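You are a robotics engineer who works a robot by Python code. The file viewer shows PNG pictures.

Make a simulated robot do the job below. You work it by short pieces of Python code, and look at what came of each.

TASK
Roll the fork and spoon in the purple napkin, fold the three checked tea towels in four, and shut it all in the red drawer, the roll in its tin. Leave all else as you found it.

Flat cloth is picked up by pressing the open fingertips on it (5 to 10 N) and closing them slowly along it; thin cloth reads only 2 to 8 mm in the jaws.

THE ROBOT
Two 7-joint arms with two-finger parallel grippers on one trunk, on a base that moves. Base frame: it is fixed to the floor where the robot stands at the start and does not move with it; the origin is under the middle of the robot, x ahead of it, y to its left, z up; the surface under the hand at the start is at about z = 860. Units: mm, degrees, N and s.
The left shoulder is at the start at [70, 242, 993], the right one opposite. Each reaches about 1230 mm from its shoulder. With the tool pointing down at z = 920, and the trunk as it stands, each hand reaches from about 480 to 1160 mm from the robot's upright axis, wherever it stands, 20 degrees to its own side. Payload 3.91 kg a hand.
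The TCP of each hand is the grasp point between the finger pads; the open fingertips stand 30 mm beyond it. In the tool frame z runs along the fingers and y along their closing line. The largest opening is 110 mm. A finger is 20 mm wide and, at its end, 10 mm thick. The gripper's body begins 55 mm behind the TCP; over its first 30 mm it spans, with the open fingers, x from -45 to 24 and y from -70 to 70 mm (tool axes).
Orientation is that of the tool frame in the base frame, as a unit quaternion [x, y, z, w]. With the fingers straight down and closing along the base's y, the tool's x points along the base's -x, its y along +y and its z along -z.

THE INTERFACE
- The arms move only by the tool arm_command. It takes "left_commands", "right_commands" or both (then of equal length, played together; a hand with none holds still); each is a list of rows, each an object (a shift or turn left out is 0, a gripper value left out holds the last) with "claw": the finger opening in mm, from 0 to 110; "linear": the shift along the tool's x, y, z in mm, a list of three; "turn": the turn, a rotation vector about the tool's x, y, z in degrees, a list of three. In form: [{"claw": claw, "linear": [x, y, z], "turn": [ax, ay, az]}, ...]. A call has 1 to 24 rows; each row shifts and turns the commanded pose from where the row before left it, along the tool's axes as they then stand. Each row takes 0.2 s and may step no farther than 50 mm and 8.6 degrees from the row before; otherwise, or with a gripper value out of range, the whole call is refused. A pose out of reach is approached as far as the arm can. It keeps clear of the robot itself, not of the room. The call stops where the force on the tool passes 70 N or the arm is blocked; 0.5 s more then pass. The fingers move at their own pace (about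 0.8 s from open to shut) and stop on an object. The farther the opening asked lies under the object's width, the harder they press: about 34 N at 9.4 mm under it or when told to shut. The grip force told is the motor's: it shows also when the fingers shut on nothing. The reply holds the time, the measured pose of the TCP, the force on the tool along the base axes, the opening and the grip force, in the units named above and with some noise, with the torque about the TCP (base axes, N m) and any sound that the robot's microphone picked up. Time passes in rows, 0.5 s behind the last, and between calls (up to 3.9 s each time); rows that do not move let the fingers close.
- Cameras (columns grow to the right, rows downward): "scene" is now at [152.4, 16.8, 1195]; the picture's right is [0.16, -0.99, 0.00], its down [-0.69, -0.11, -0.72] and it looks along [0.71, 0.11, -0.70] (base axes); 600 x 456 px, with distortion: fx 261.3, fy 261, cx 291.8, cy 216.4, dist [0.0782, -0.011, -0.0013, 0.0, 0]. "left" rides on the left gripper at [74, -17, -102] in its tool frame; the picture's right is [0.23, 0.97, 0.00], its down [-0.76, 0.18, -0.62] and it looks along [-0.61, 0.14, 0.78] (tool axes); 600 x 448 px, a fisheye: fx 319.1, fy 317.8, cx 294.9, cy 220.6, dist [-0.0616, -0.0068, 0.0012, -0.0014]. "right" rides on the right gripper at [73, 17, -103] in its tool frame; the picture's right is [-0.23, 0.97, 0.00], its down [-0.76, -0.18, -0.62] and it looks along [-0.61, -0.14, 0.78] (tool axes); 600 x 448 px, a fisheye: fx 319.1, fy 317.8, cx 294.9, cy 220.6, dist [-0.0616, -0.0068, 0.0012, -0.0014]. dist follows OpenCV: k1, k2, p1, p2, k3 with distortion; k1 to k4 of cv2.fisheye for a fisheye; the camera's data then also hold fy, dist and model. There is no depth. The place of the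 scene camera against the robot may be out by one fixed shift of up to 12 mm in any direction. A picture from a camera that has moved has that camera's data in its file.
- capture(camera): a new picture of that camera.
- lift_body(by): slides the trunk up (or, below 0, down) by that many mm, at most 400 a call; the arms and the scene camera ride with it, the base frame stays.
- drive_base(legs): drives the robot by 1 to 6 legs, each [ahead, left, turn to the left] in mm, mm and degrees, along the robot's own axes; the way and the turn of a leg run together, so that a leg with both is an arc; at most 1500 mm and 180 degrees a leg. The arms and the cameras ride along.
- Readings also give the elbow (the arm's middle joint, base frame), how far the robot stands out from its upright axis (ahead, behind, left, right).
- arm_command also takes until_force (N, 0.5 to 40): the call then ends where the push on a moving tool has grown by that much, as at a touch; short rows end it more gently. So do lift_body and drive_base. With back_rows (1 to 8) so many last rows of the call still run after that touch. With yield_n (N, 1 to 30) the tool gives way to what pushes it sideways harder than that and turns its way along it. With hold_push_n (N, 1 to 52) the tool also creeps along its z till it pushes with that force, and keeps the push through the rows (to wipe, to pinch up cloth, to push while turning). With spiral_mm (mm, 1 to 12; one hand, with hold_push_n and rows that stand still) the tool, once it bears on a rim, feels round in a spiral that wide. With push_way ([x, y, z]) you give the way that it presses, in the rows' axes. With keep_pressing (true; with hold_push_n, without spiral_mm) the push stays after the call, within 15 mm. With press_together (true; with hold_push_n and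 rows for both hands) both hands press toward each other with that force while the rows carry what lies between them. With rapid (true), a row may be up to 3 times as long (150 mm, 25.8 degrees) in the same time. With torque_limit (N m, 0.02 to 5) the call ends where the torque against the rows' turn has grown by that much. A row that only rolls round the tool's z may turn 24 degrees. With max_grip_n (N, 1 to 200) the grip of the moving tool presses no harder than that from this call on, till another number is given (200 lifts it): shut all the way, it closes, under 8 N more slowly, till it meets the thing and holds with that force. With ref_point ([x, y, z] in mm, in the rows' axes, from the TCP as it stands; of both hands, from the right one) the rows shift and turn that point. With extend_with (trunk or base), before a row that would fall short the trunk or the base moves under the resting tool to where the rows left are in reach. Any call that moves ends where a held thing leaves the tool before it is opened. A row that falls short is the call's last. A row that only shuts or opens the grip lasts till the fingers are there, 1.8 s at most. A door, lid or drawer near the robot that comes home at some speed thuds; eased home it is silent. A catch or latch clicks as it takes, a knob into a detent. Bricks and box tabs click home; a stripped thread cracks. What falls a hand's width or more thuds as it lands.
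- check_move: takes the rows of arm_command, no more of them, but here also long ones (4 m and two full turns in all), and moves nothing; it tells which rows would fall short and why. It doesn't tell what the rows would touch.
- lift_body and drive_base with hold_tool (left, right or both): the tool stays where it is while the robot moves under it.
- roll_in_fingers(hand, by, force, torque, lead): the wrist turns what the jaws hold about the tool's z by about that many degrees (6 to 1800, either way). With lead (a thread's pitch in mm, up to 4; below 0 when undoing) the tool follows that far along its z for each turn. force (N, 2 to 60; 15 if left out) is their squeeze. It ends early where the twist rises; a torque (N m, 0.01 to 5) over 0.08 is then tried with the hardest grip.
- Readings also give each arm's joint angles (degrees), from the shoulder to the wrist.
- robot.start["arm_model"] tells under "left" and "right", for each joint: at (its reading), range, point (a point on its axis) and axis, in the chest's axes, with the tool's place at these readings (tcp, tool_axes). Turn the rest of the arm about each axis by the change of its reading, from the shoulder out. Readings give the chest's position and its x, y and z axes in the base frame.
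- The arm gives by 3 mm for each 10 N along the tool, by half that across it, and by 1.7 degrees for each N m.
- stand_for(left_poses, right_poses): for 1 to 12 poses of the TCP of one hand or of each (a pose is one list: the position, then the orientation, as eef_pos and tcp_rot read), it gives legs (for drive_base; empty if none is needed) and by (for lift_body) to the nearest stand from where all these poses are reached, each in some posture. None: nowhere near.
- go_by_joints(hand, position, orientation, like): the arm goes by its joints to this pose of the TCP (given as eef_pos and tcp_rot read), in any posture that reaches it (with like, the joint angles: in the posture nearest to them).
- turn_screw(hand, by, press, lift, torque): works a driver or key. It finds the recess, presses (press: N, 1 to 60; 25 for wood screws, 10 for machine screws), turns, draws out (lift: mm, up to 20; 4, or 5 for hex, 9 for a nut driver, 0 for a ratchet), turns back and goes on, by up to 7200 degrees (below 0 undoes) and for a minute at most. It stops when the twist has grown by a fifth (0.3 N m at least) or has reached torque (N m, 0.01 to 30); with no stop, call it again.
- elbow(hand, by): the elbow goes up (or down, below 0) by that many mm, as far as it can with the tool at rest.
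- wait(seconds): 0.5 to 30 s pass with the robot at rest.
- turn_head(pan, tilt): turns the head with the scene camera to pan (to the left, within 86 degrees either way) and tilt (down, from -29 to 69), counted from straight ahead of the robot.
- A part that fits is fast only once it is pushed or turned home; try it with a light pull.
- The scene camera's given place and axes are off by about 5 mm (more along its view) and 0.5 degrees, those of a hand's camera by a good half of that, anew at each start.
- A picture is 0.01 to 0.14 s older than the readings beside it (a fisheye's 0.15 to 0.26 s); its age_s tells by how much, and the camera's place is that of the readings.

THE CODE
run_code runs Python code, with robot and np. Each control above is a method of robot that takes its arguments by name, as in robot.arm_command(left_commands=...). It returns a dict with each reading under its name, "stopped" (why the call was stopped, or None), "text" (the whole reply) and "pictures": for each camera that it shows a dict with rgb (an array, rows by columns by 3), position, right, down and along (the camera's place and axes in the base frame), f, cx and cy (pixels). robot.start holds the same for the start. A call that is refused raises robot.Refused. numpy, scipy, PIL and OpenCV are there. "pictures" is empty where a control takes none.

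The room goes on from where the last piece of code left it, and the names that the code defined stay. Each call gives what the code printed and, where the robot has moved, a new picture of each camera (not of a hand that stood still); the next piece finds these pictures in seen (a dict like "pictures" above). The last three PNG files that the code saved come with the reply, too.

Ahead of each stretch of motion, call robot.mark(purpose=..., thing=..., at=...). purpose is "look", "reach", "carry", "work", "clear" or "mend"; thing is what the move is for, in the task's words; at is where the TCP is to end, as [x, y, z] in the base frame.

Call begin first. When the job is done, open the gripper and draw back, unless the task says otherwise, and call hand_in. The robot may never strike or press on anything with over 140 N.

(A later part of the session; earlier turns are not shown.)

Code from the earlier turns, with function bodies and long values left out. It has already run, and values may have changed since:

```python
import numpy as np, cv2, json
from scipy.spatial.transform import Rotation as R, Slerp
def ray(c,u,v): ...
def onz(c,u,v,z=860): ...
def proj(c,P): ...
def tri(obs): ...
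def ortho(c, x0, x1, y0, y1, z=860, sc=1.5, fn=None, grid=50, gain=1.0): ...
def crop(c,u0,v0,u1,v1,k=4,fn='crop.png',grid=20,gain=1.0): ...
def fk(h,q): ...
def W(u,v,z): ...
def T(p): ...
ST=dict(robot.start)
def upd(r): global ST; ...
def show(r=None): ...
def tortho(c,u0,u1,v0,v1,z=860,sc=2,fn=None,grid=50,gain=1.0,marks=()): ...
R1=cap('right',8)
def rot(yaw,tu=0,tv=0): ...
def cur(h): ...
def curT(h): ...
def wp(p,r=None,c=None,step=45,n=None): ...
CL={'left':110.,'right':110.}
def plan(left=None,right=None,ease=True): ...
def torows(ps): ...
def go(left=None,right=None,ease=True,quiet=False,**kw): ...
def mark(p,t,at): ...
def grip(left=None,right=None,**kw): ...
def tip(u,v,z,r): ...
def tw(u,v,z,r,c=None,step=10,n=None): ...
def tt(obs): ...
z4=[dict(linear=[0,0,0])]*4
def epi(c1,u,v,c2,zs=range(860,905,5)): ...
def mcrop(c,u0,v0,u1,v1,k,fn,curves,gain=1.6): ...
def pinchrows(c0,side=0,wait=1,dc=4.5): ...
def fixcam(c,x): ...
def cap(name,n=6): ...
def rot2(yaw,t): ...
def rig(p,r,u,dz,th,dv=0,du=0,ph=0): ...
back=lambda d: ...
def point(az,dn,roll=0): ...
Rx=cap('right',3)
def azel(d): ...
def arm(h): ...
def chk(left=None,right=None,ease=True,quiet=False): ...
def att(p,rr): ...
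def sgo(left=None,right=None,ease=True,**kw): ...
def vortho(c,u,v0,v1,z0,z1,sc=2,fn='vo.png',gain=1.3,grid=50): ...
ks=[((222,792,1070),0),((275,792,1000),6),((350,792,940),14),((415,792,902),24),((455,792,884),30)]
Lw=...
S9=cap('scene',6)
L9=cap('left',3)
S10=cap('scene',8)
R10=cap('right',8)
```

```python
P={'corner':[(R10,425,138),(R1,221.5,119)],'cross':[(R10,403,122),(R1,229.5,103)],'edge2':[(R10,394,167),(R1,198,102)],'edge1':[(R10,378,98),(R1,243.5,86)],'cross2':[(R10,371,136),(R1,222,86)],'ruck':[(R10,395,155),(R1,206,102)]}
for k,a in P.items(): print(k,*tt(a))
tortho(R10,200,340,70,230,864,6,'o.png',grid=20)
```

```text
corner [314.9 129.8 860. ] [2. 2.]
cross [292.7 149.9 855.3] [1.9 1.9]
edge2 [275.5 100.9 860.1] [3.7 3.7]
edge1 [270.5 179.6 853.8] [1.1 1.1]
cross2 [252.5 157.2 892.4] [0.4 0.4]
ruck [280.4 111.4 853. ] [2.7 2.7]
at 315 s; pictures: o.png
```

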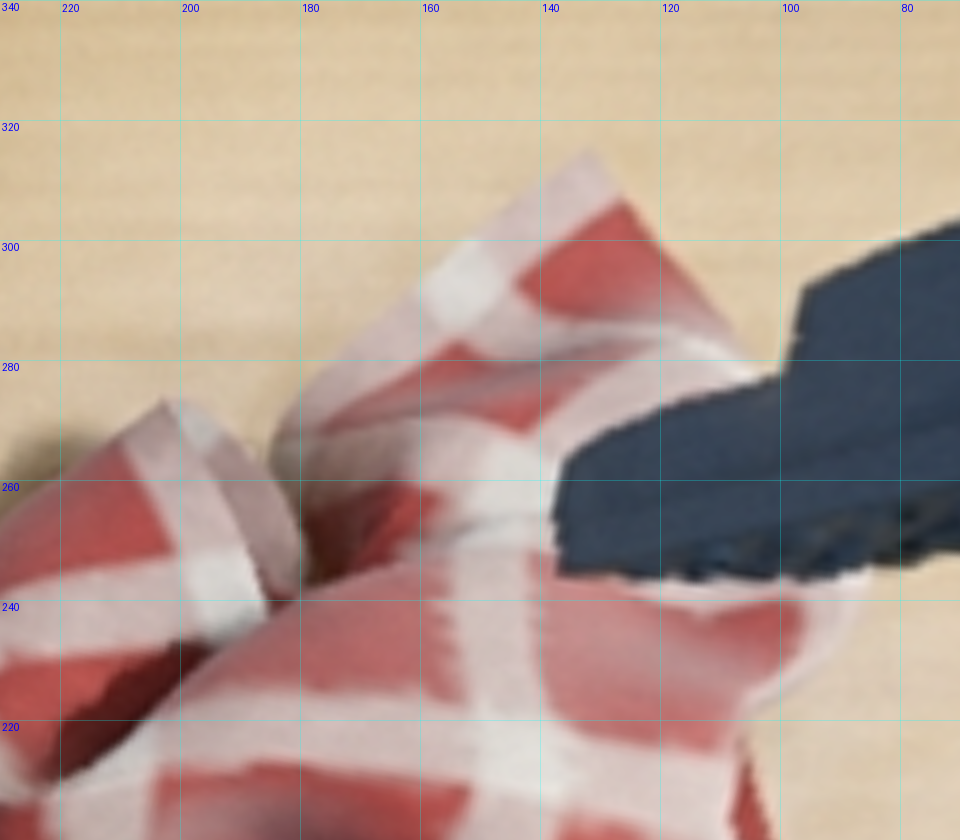

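```python
mark('reach','red tea towel',(295,133,890))
Rw=[wp((280,145,985),rot(-165),60,n=10),wp((295,133,925),rot(-185),60,n=3),wp((295,133,891.5),rot(-185),60,n=4)]
Lw=[wp((230,720,1190),point(-62,18),70,n=10),wp((185,690,1235),point(-55,8),60,n=3),None]
r=sgo(Lw,Rw,ease=False)
Rx=cap('right',2);crop(Rx,150,40,450,290,3,'r.png')
```

```text
26 rows; left hand would fall short: row 9, 10, 11 (row 9: joint 7 at its end (1 is at the shoulder); short by 7.0 mm and 7.0 degrees; another posture of the arm reaches the last pose; with extend_with the robot looks for a place from which the rows are in reach)
Traceback (most recent call last):
  File "code106", line 5, in <module>
    r=sgo(Lw,Rw,ease=False)
  File "code76", line 4, in sgo
    chk(left,right,ease);raise RuntimeError('not in reach')
                         ^^^^^^^^^^^^^^^^^^^^^^^^^^^^^^^^^^
RuntimeError: not in reach
at 315 s; pictures: scene
```

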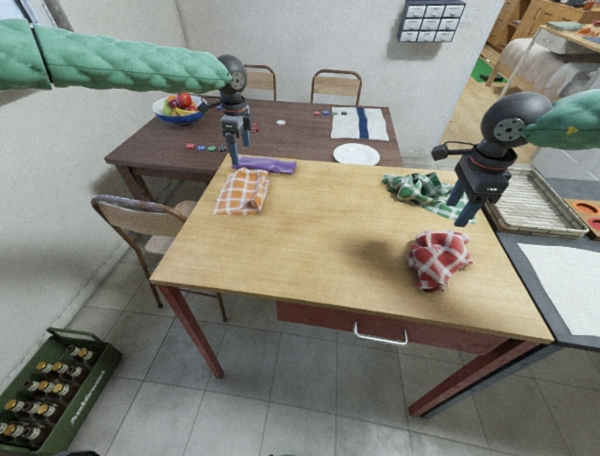

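```python
Lw=[wp((220,690,1100),point(-58,45,180),66,n=10),wp((190,665,1110),point(-55,38,180),60,n=3),None]
mark('reach','red tea towel',(295,133,890))
r=sgo(Lw,Rw,ease=False)
Rx=cap('right',2);crop(Rx,150,40,450,290,3,'r.png')
```

```text
left T [ 191.2  665.3 1108.4] w 59.5 g 0.0 F [0.6, 0.3, 0.0] q [103, 69, -106, 132, 79, -32, 14]
right T [295.8 133.5 892.5] w 59.5 g 0.1 F [-0.6, 0.3, 0.3] q [103, 52, -124, 103, -88, 64, 53]
at 320 s; pictures: scene, right, left, r.png
```

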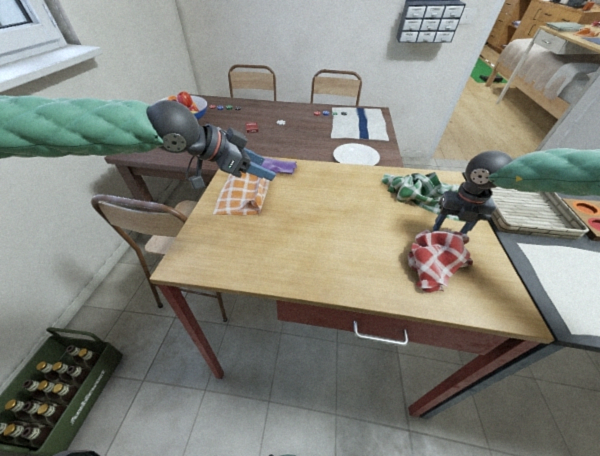

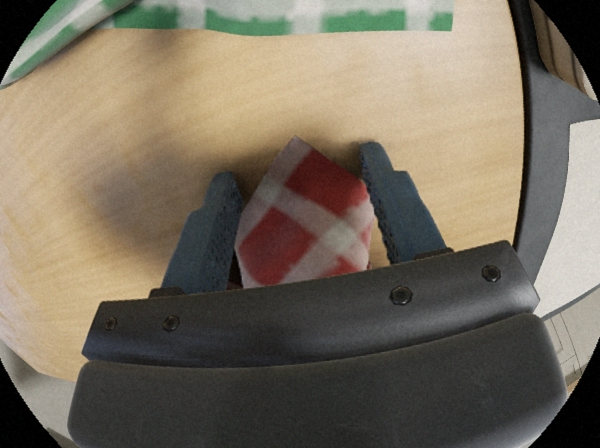

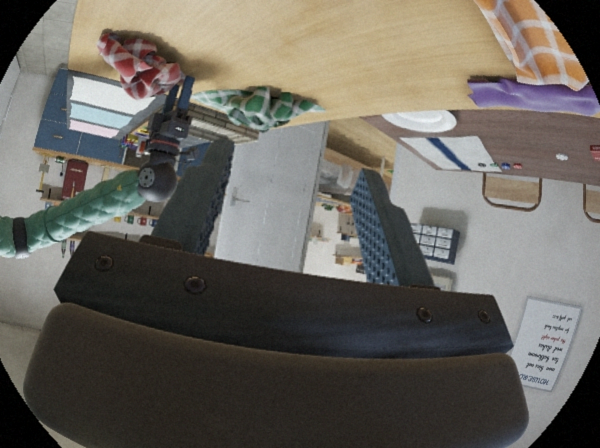

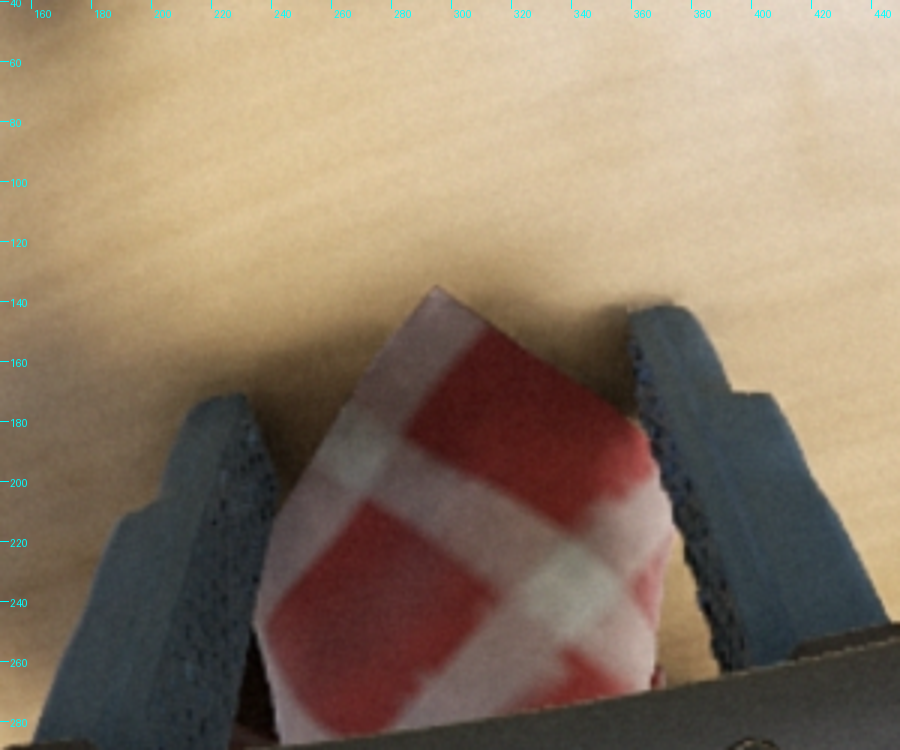

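```python
rows=[dict(linear=[-2,0,1.5])]+z4[:2]+pinchrows(60,0,0,7)
r=upd(robot.arm_command(right_commands=rows,hold_push_n=4));CL['right']=0.;show(r)
if ST['right_width']>0.8:
    mark('carry','red tea towel',(270,390,1420))
    r=sgo(None,[wp((288,136,960),rot(-185),None,25),wp((230,190,1150),rot(-175),None,45),wp((270,390,1420),rot(-150,-15),None,40)])
    r=upd(robot.wait(seconds=1.0))
    S4=cap('scene',4);R4=cap('right',3);L4=cap('left',4)
    crop(S4,290,0,470,230,5,'s.png',grid=10);crop(L4,130,0,450,300,4,'l.png',grid=10)
```

```text
left T [ 191.   665.4 1108.5] w 59.5 g 0.1 F [0.6, 0.5, 0.1] q [103, 69, -106, 132, 79, -32, 14]
right T [294.1 134.  890.2] w 2.9 g 8.9 F [-0.7, -0.7, 4.4] q [102, 53, -124, 103, -88, 65, 53]
left T [ 191.1  666.2 1108.4] w 59.5 g 0.0 F [0.6, 0.7, -0.2] q [103, 69, -106, 132, 79, -32, 14]
right T [ 266.3  389.6 1418.8] w 2.9 g 8.5 F [-0.4, 0.2, -0.1] q [130, 35, -102, 101, -70, 89, 34]
at 343 s; pictures: scene, right, s.png, l.png
```

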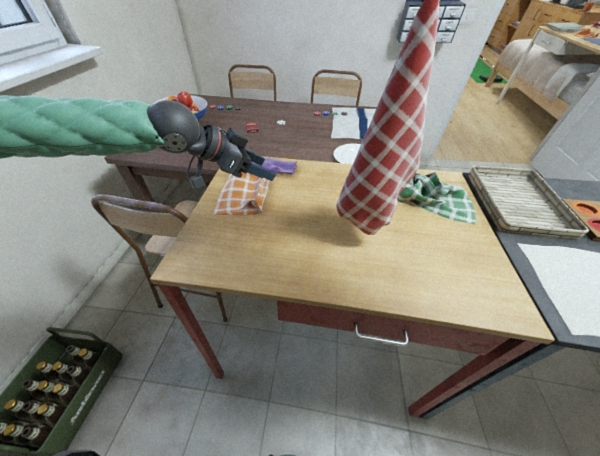

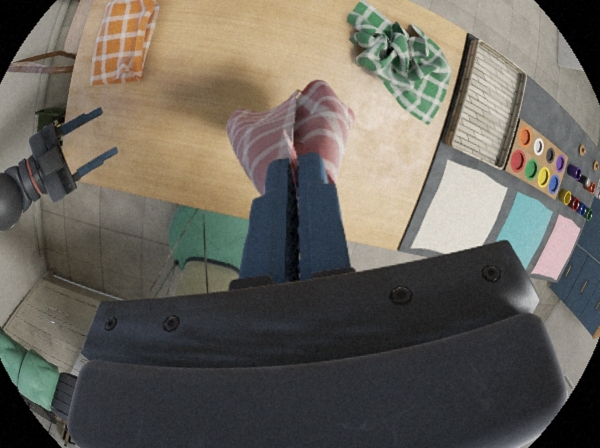

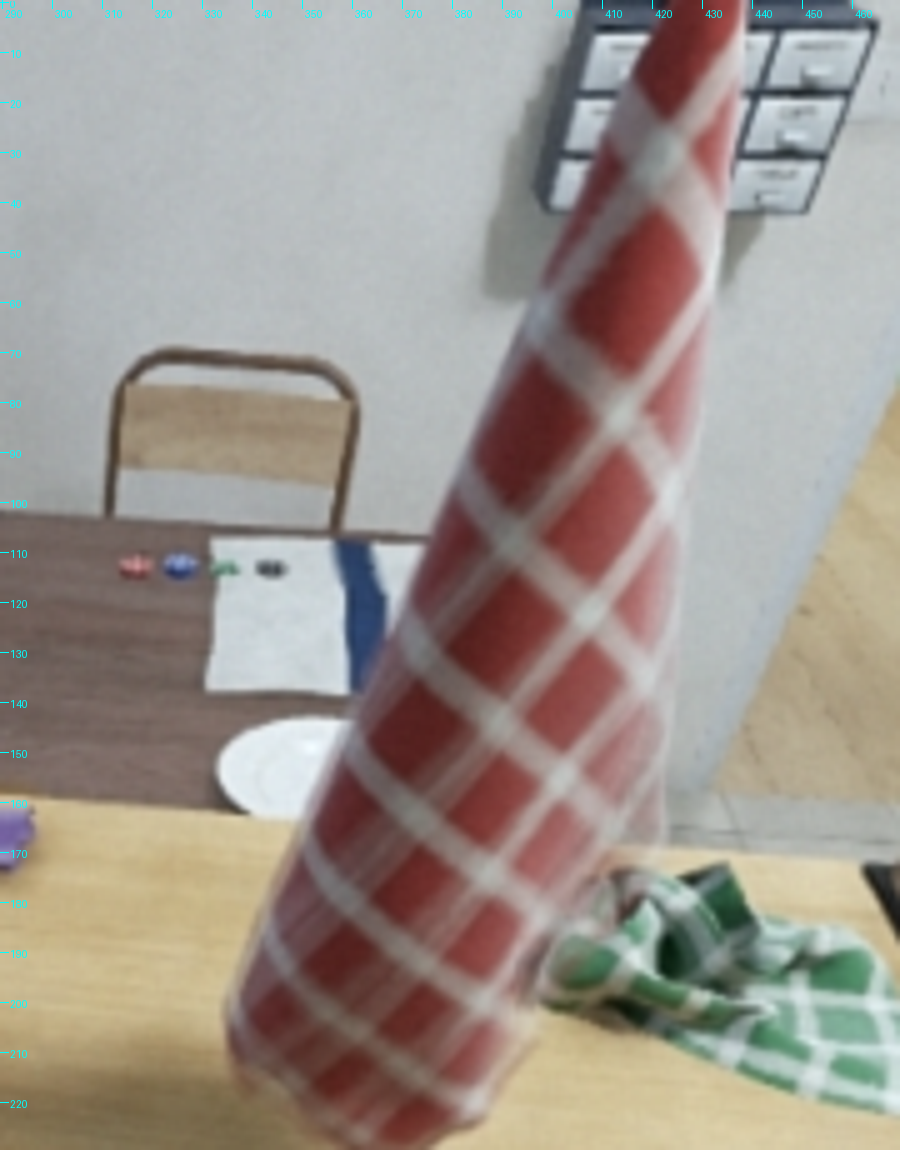

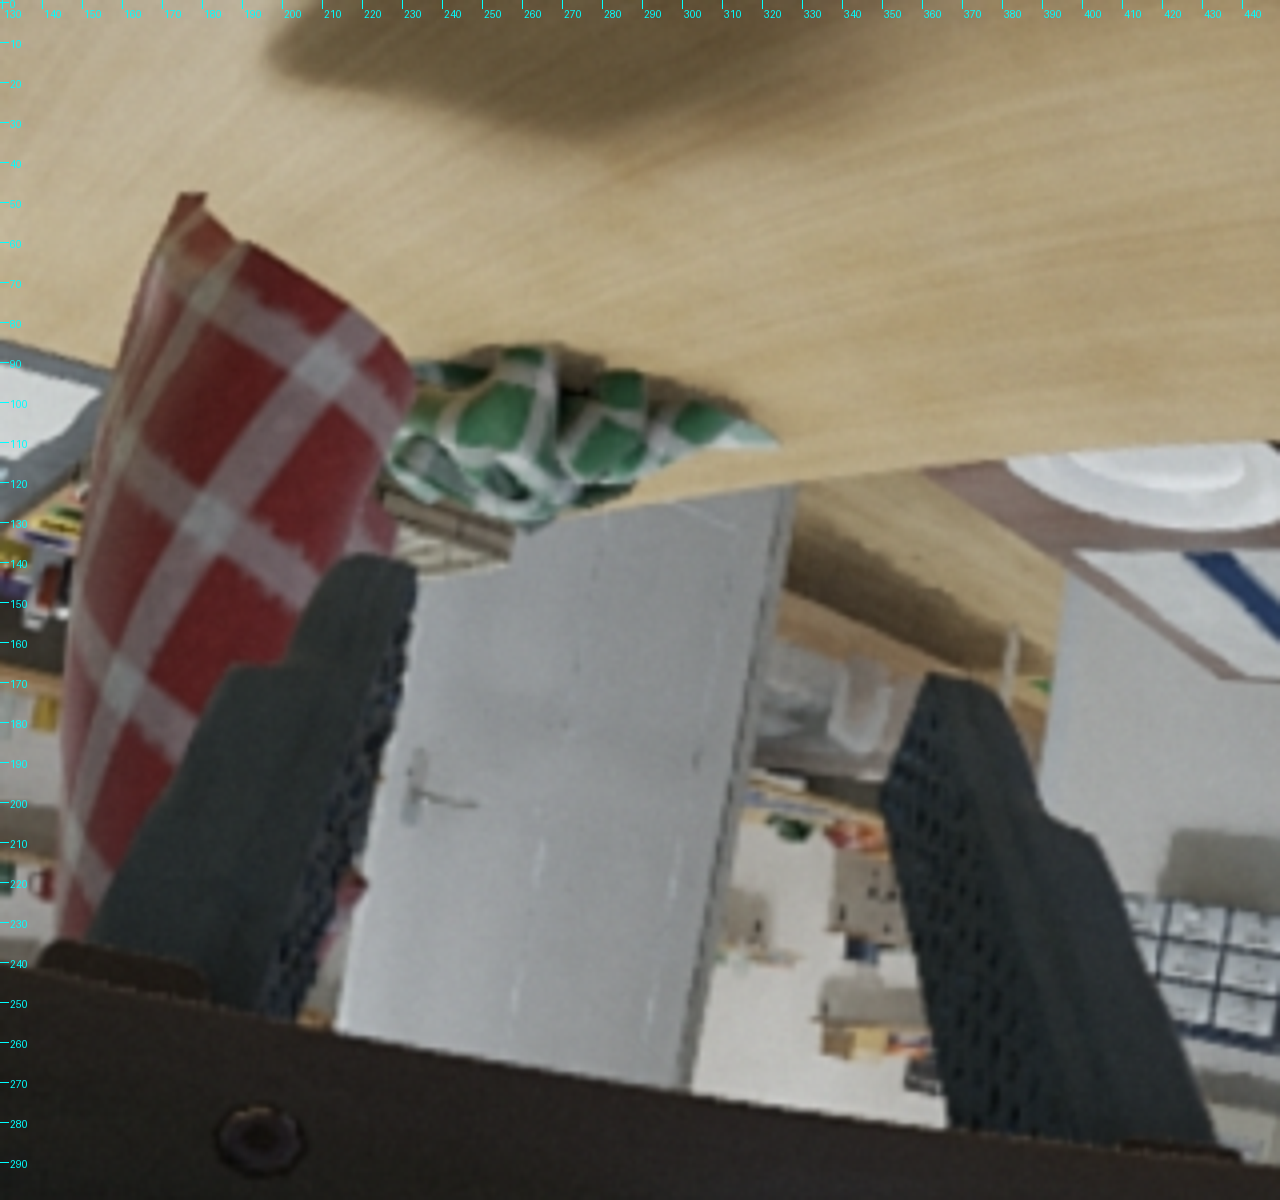

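```python
S4=cap('scene',1);R4=cap('right',1);L4=cap('left',1)
crop(R4,215,60,375,210,7,'r.png',grid=10,gain=1.1);crop(S4,320,110,440,250,7,'s.png',grid=10);crop(L4,120,30,280,280,4,'l.png',grid=10,gain=1.2)
```

```text
at 343 s; pictures: r.png, s.png, l.png
```

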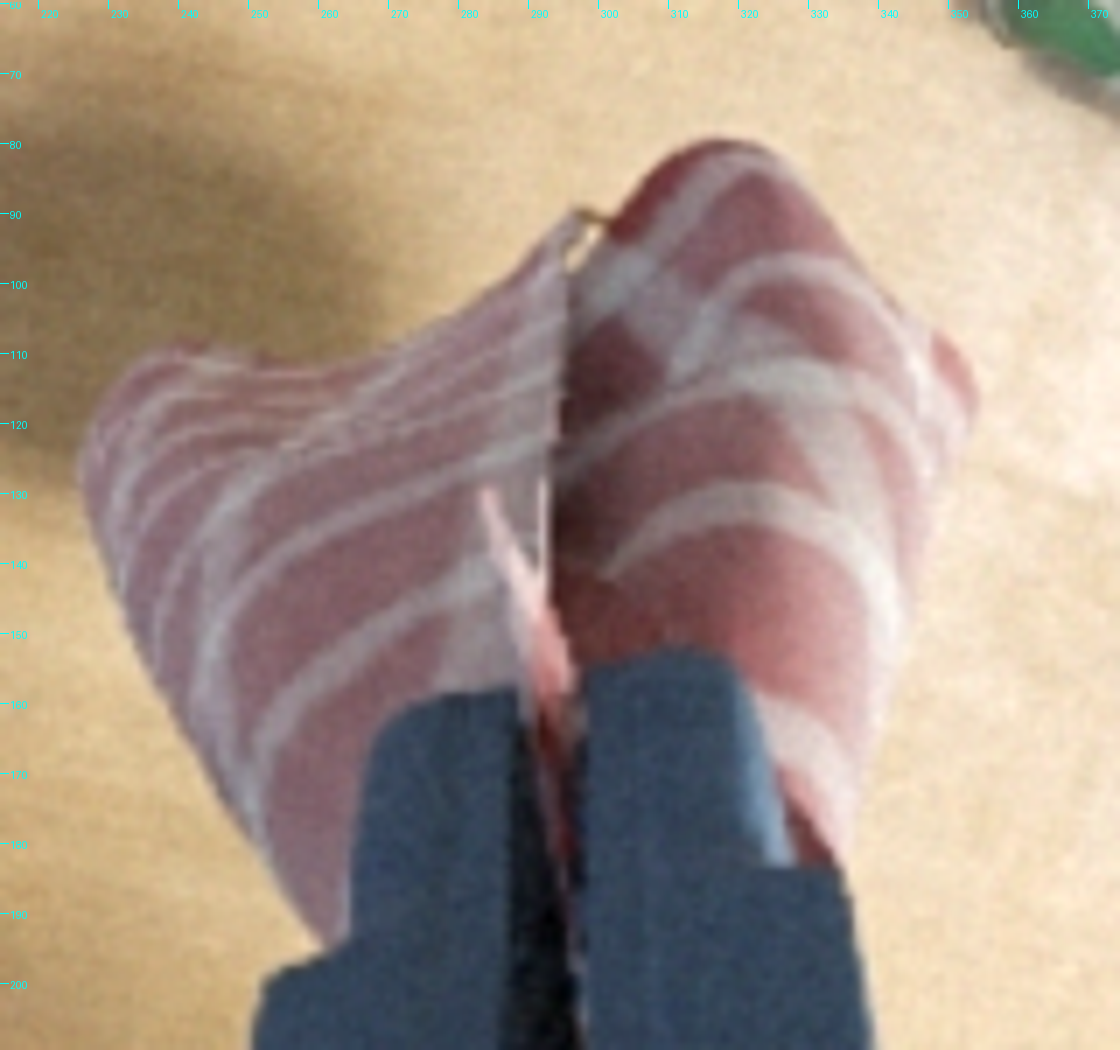

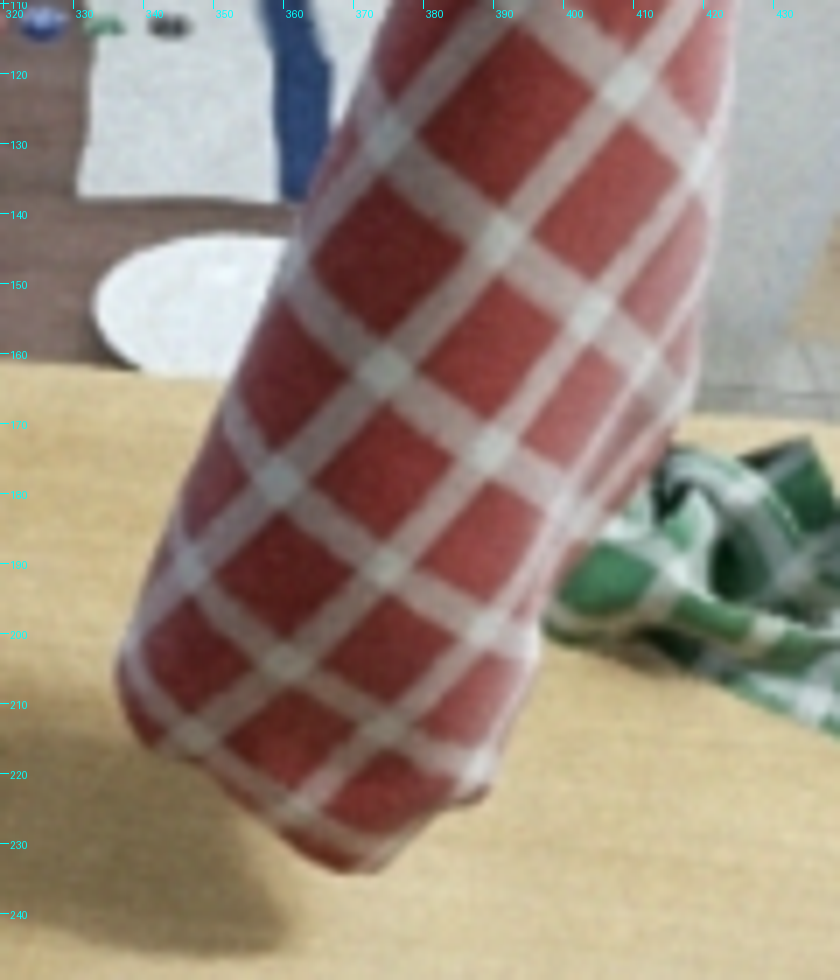

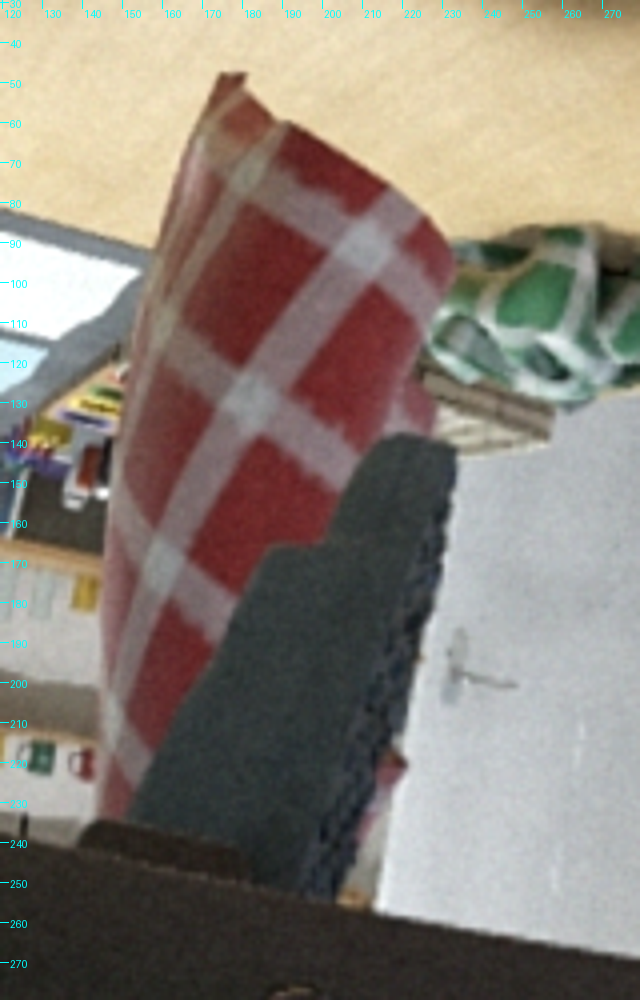

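```python
mark('carry','red tea towel',(290,400,1470))
r=sgo([wp((215,610,1075),point(-68,22,180),50,n=20)],[wp((290,400,1470),rot(-18,-15),None,n=20)])
r=upd(robot.wait(seconds=1.5))
S4=cap('scene',1);R4=cap('right',1);L4=cap('left',1)
crop(R4,215,20,385,210,6,'r.png',grid=10,gain=1.1);crop(S4,320,60,440,230,7,'s.png',grid=10);crop(L4,120,0,450,280,4,'l.png',grid=10,gain=1.2)
```

```text
left T [ 215.   609.3 1074.9] w 50.4 g 0.1 F [0.5, 0.6, -0.3] q [89, 64, -100, 125, 105, -14, -24]
right T [ 290.3  400.  1471.2] w 2.9 g 8.3 F [-0.2, 0.1, -0.6] q [123, 32, -89, 94, -74, 99, -99]
at 350 s; pictures: scene, right, left, r.png, s.png, l.png
```

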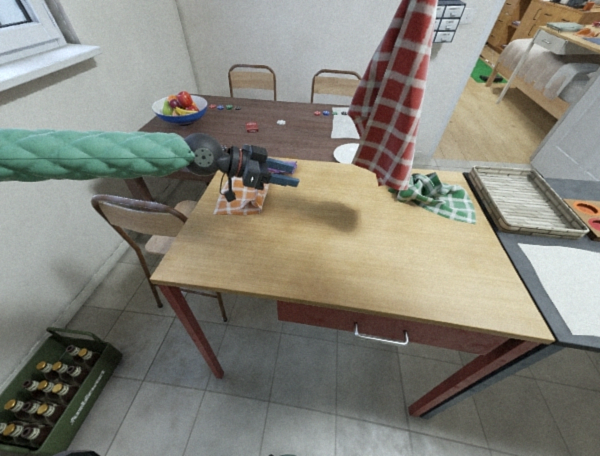

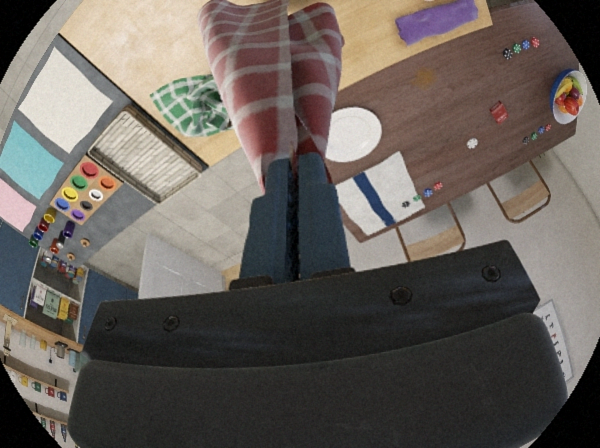

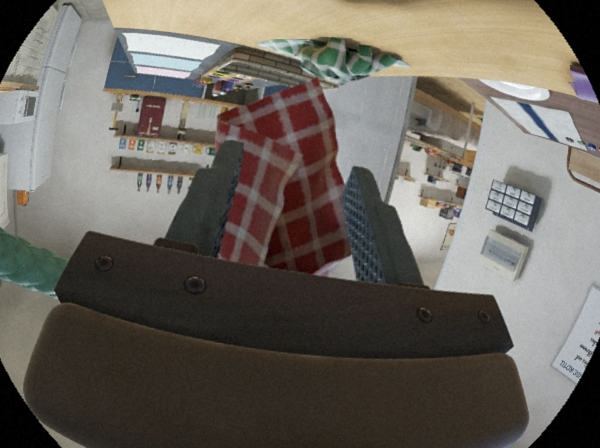

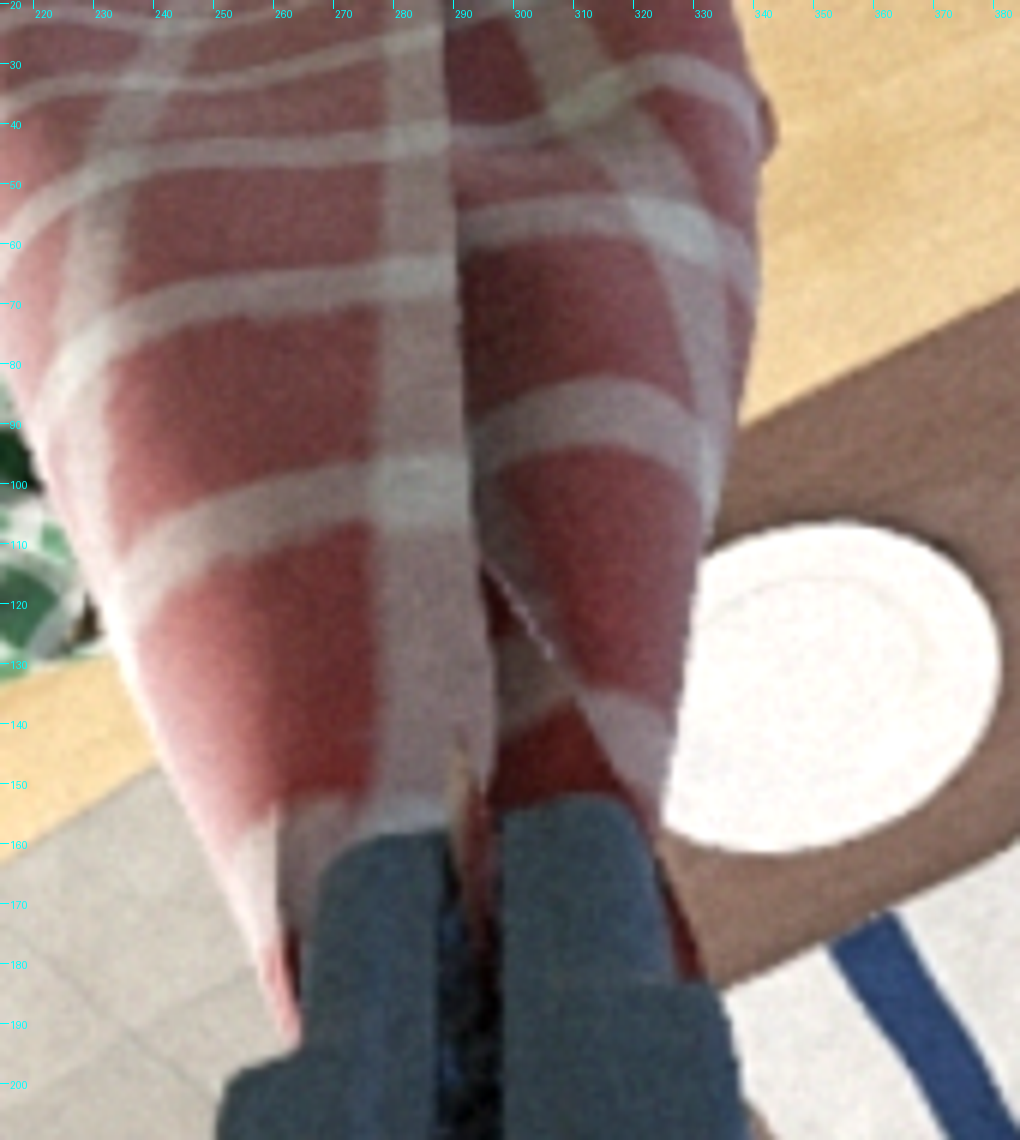

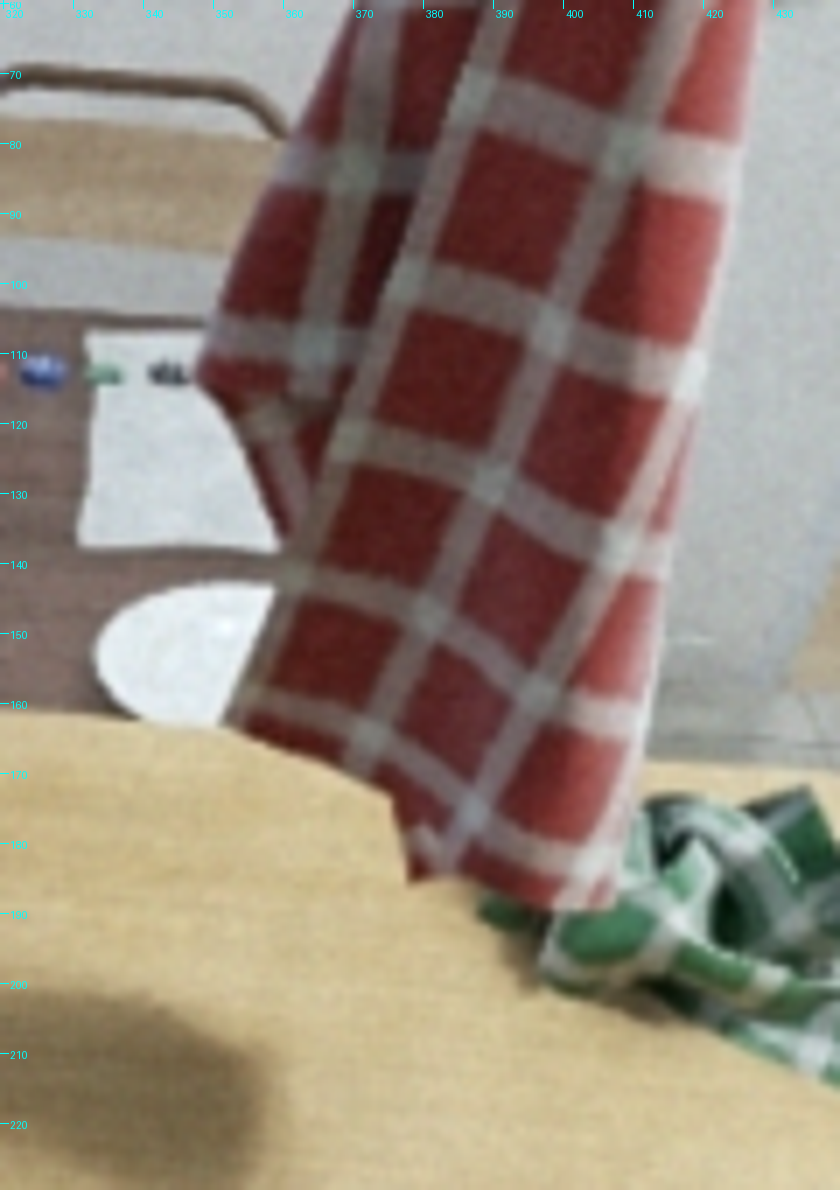

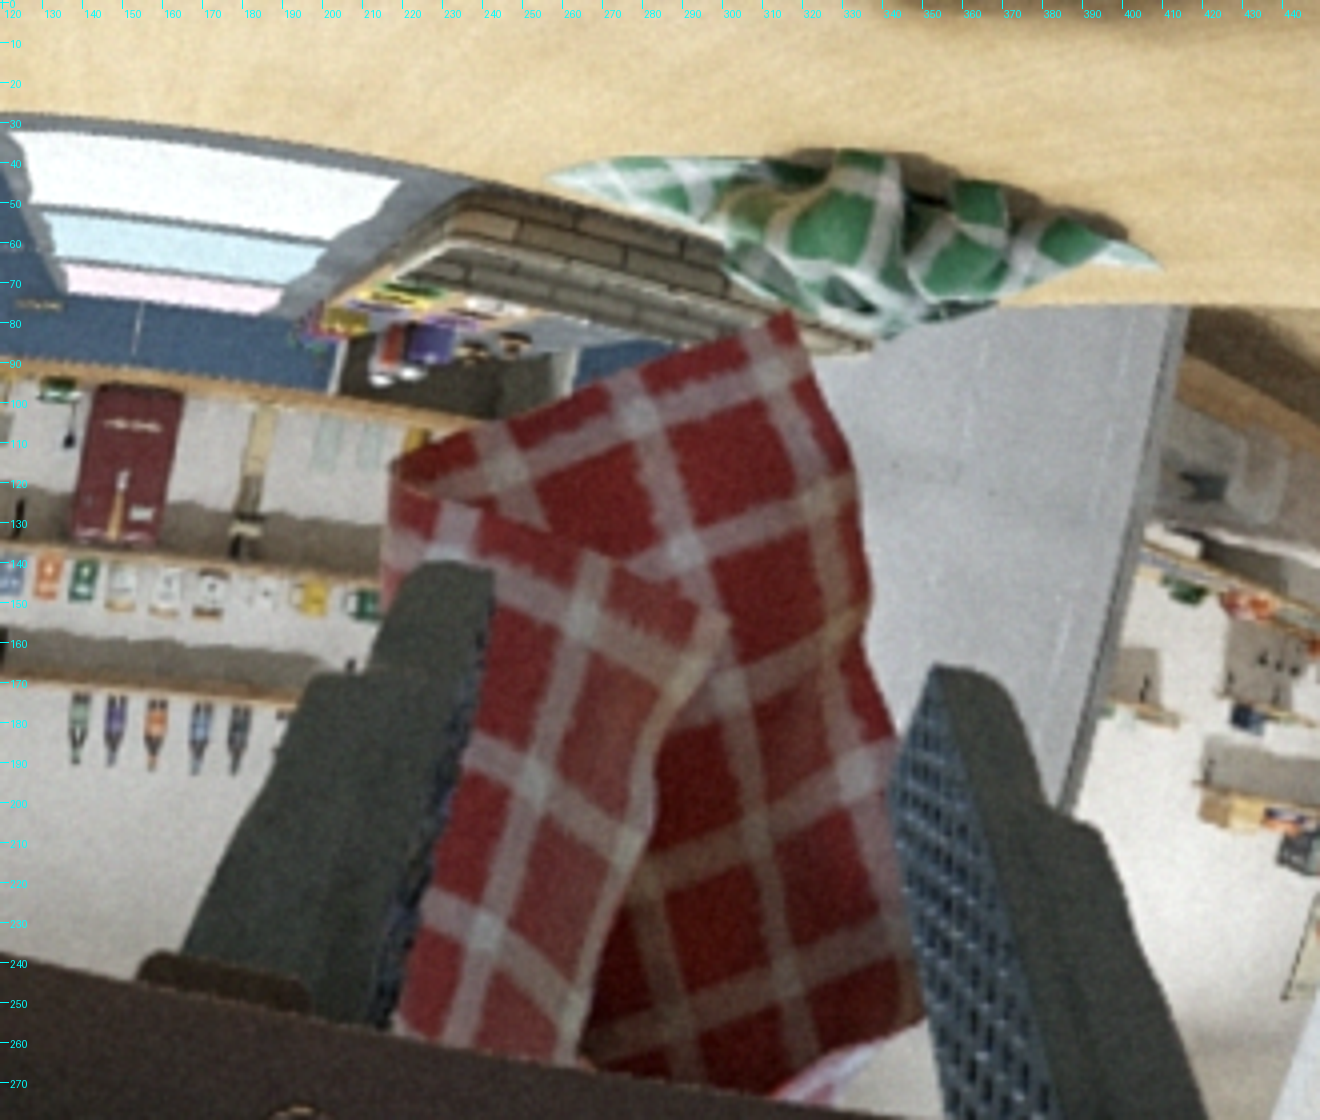

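```python
S4=cap('scene',3);L4=cap('left',3)
crop(L4,230,120,330,230,8,'l.png',grid=10,gain=1.6);crop(S4,340,125,410,190,12,'s.png',grid=5,gain=1.5)
P={'corner':[(S4,351,163),(L4,299,152)],'crossA':[(S4,355.5,159.5),(L4,292,167)],'crossB':[(S4,372,165),(L4,265,154)],'crossC':[(S4,386.5,176),(L4,232,137)],'crossA2':[(S4,361.5,142),(L4,275,213)],'crossB2':[(S4,381,147),(L4,253,197)],'diag':[(S4,378,186),(L4,317,77)]}
for k,a in P.items(): print(k,*tt(a))
```

```text
corner [ 300.   446.5 1063.9] [1.6 1.6]
crossA [ 298.9  438.  1078.6] [0.7 0.7]
crossB [ 285.5  396.4 1074.4] [0. 0.]
crossC [ 256.   360.9 1064.4] [1.1 1.1]
crossA2 [ 294.1  432.9 1129.7] [0.2 0.2]
crossB2 [ 285.   387.3 1125.9] [0.2 0.2]
diag [350.9 351.8 964. ] [0.9 0.9]
at 350 s; pictures: l.png, s.png
```

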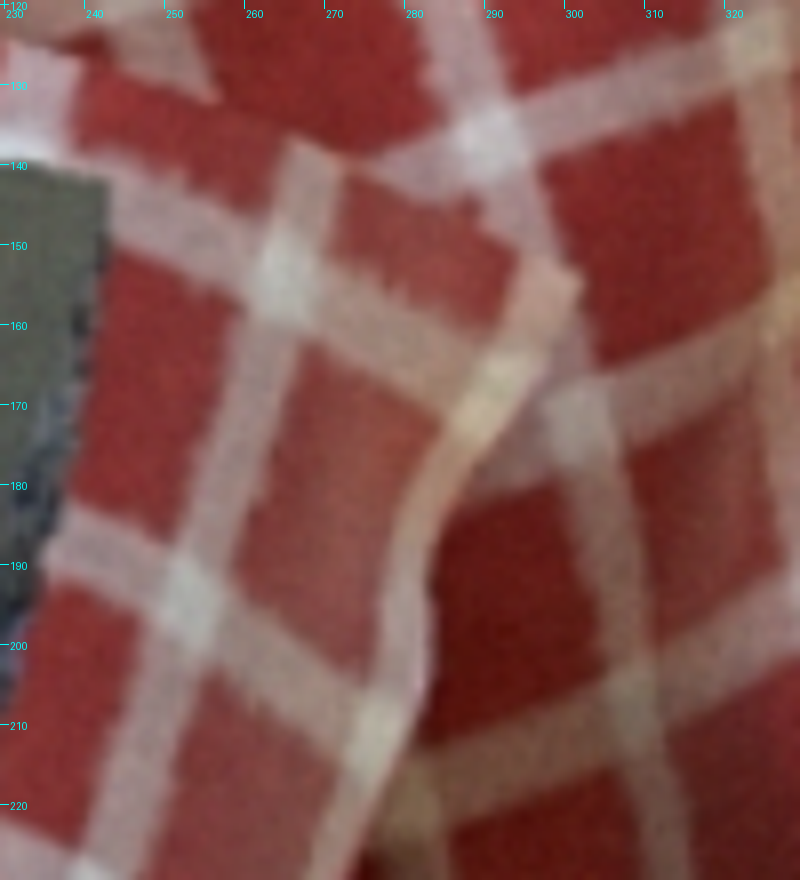

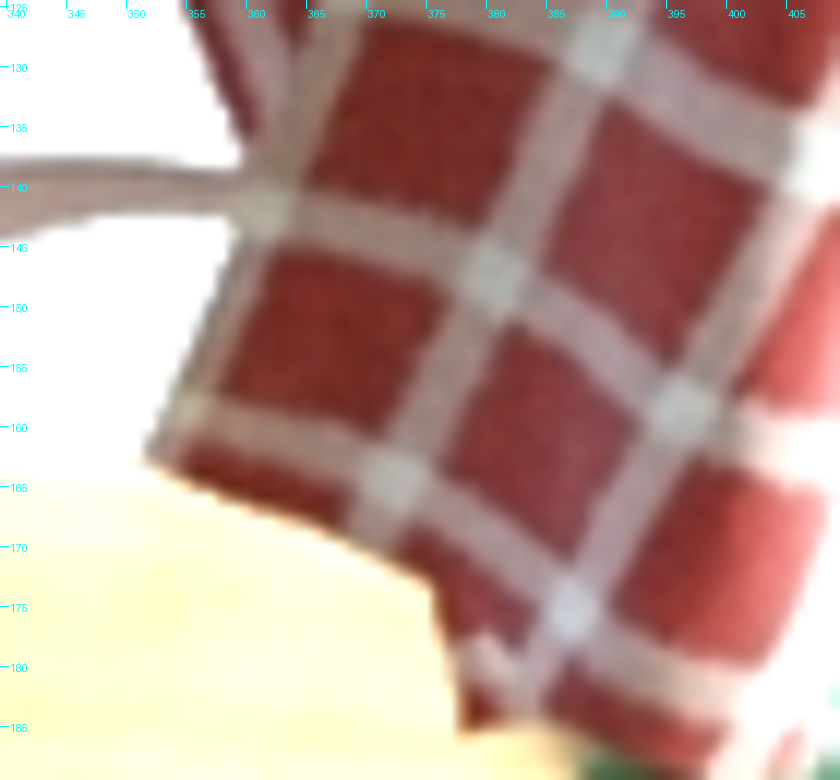

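```python
from scipy.spatial.transform import Slerp
def slerp(a,b,f): return a*R.from_rotvec((a.inv()*b).as_rotvec()*f)
def testseq(h,ws,extra=()):
    rows,ps=plan(ws if h=='left' else None,ws if h=='right' else None,False);p=ps[h];n=len(p)-1;k=int(np.ceil(n/21))
    rows=torows(p[::k]+([p[-1]] if n%k else []))+[dict(turn=[0,0,float(e)]) for e in extra]
    return robot.check_move(**{h+'_commands':rows})['text'][:150]
rg=point(-85,8,180)
G=[wp((283,520,1082),point(-80,12,180),46,30),wp((294,446,1076),rg,44,20)]
def swing(mid):
    Lw=[];Rw=[]
    for f in(0.15,0.3,0.45,0.6,0.8,1.0):
        a=np.radians(7+83*f);M=np.array([296,423,1262.])*(1-f)+np.array([350,472,1215.])*f+np.array([0,0,25*np.sin(np.pi*f)])
        d=np.array([0,-np.sin(a),np.cos(a)])*(350+32*f)/2
        Rw.append(tw(*(M+d),rot(-18-197*f,-15-5*f),None,40))
        rr=slerp(rg,mid,f/0.3) if f<=0.3 else slerp(mid,rot(-90),(f-0.3)/0.7)
        Lw.append(wp(T(W(*(M-d))+rr.apply([10,0,0.])),rr,None,40))
    return Lw,Rw
for mid in[slerp(rg,rot(-90),0.3),point(-65,25,180),point(-60,30,180+15)]:
    Lw,Rw=swing(mid);print(testseq('left',G+Lw,(100,-190)))
print(testseq('right',Rw))
```

```text
every row is in reach
every row is in reach
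every row is in reach
every row is in reach
at 350 s; pictures: scene
```

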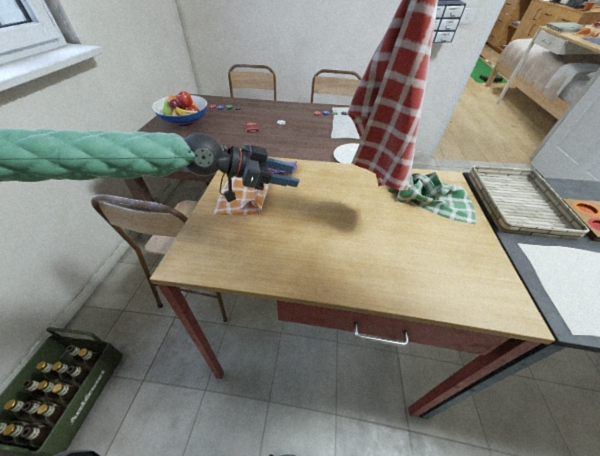

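```python
mark('reach','red tea towel',(294,446,1076))
r=sgo(G,None)
Lx=cap('left',2);Sx=cap('scene',2);crop(Lx,180,40,420,290,4,'l.png',gain=1.4);crop(Sx,290,110,410,200,9,'s.png')
```

```text
left T [ 293.4  445.4 1075.2] w 44.5 g 0.1 F [0.5, 0.6, -0.5] q [66, 42, -74, 107, 134, -26, -62]
right T [ 290.2  399.3 1470.5] w 2.9 g 7.8 F [-0.4, 0.2, -0.2] q [124, 32, -89, 94, -74, 99, -99]
at 353 s; pictures: scene, left, l.png, s.png
```

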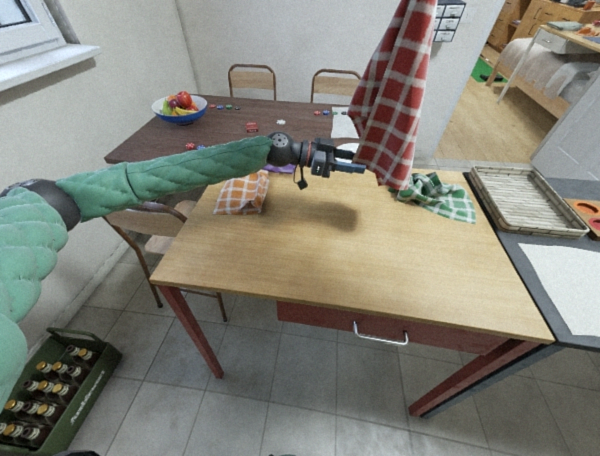

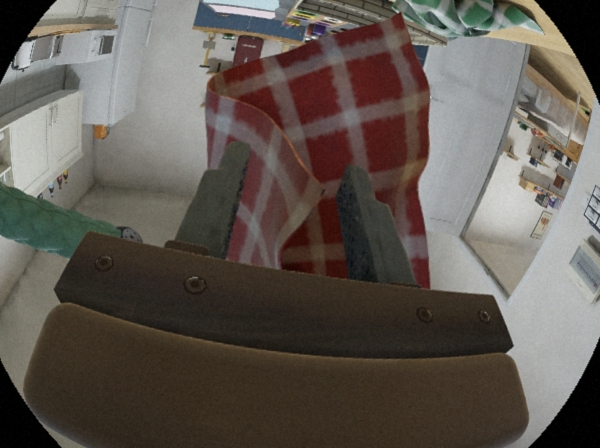

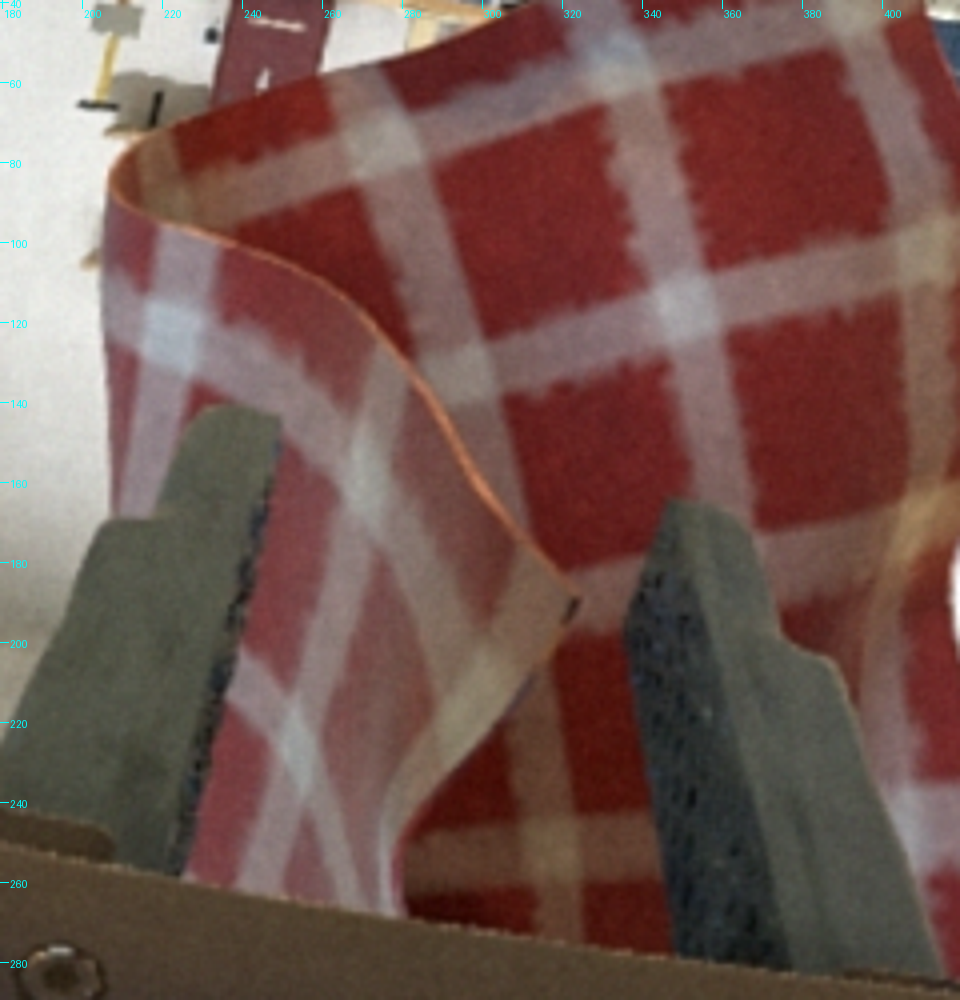

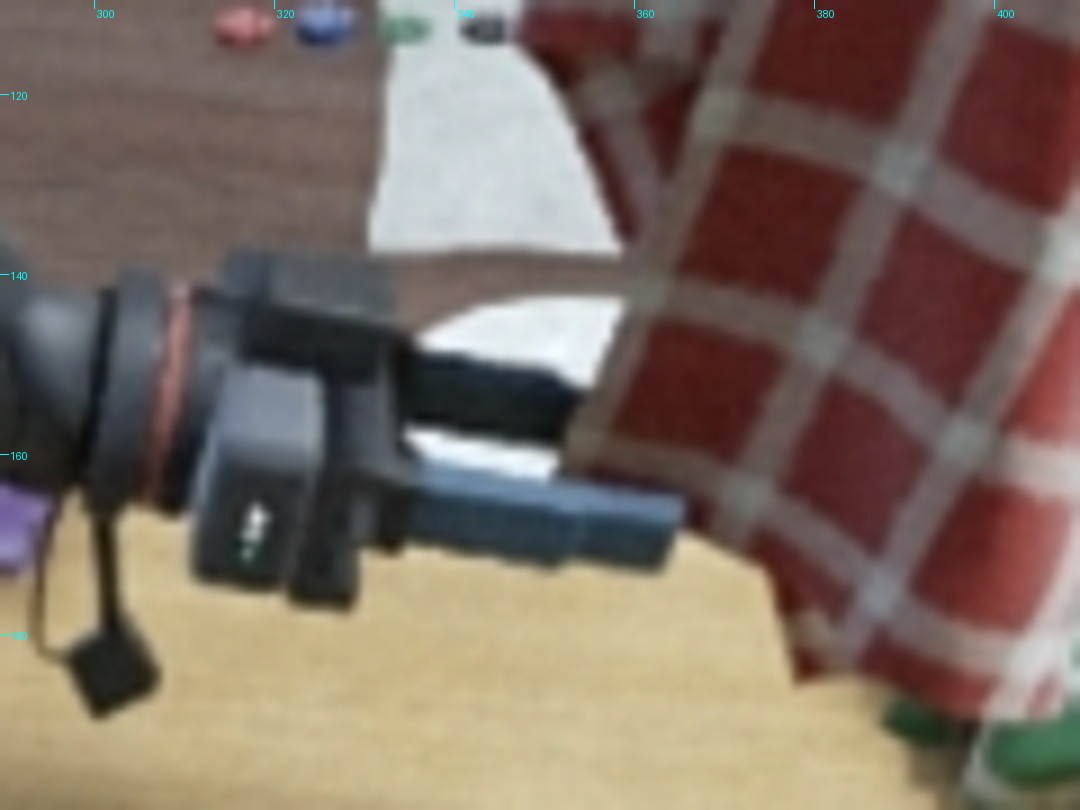

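```python
print(tt([(Lx,324,189),(Sx,351,163)]))
r=grip(0,None)
if ST['left_width']>0.3:
    Lw,Rw=swing(slerp(rg,rot(-90),0.3))
    mark('work','red tea towel',(350,673,1215))
    r=sgo(Lw,Rw)
    r=upd(robot.wait(seconds=0.8))
    S5=cap('scene',3);vortho(S5,350,200,740,840,1300,2.2)
```

```text
(array([ 302.2,  445.8, 1064.1]), array([0.2, 0.2]))
left T [ 293.5  445.  1075.7] w 2.1 g 34.1 F [0.6, 1.0, -0.7] q [66, 42, -73, 107, 134, -27, -62]
right T [ 290.1  399.3 1470.6] w 2.9 g 8.8 F [-0.4, 0.0, 0.0] q [124, 32, -89, 94, -74, 99, -99]
left T [ 350.4  671.6 1215.6] w 2.1 g 34.3 F [0.7, 0.3, -0.6] q [112, 41, -103, 96, 106, -90, -37]
right T [ 340.   280.8 1244.2] w 2.7 g 8.2 F [-0.5, 0.4, 0.2] q [121, 45, -109, 106, -86, 77, 95]
at 363 s; pictures: scene, right, left, vo.png
```

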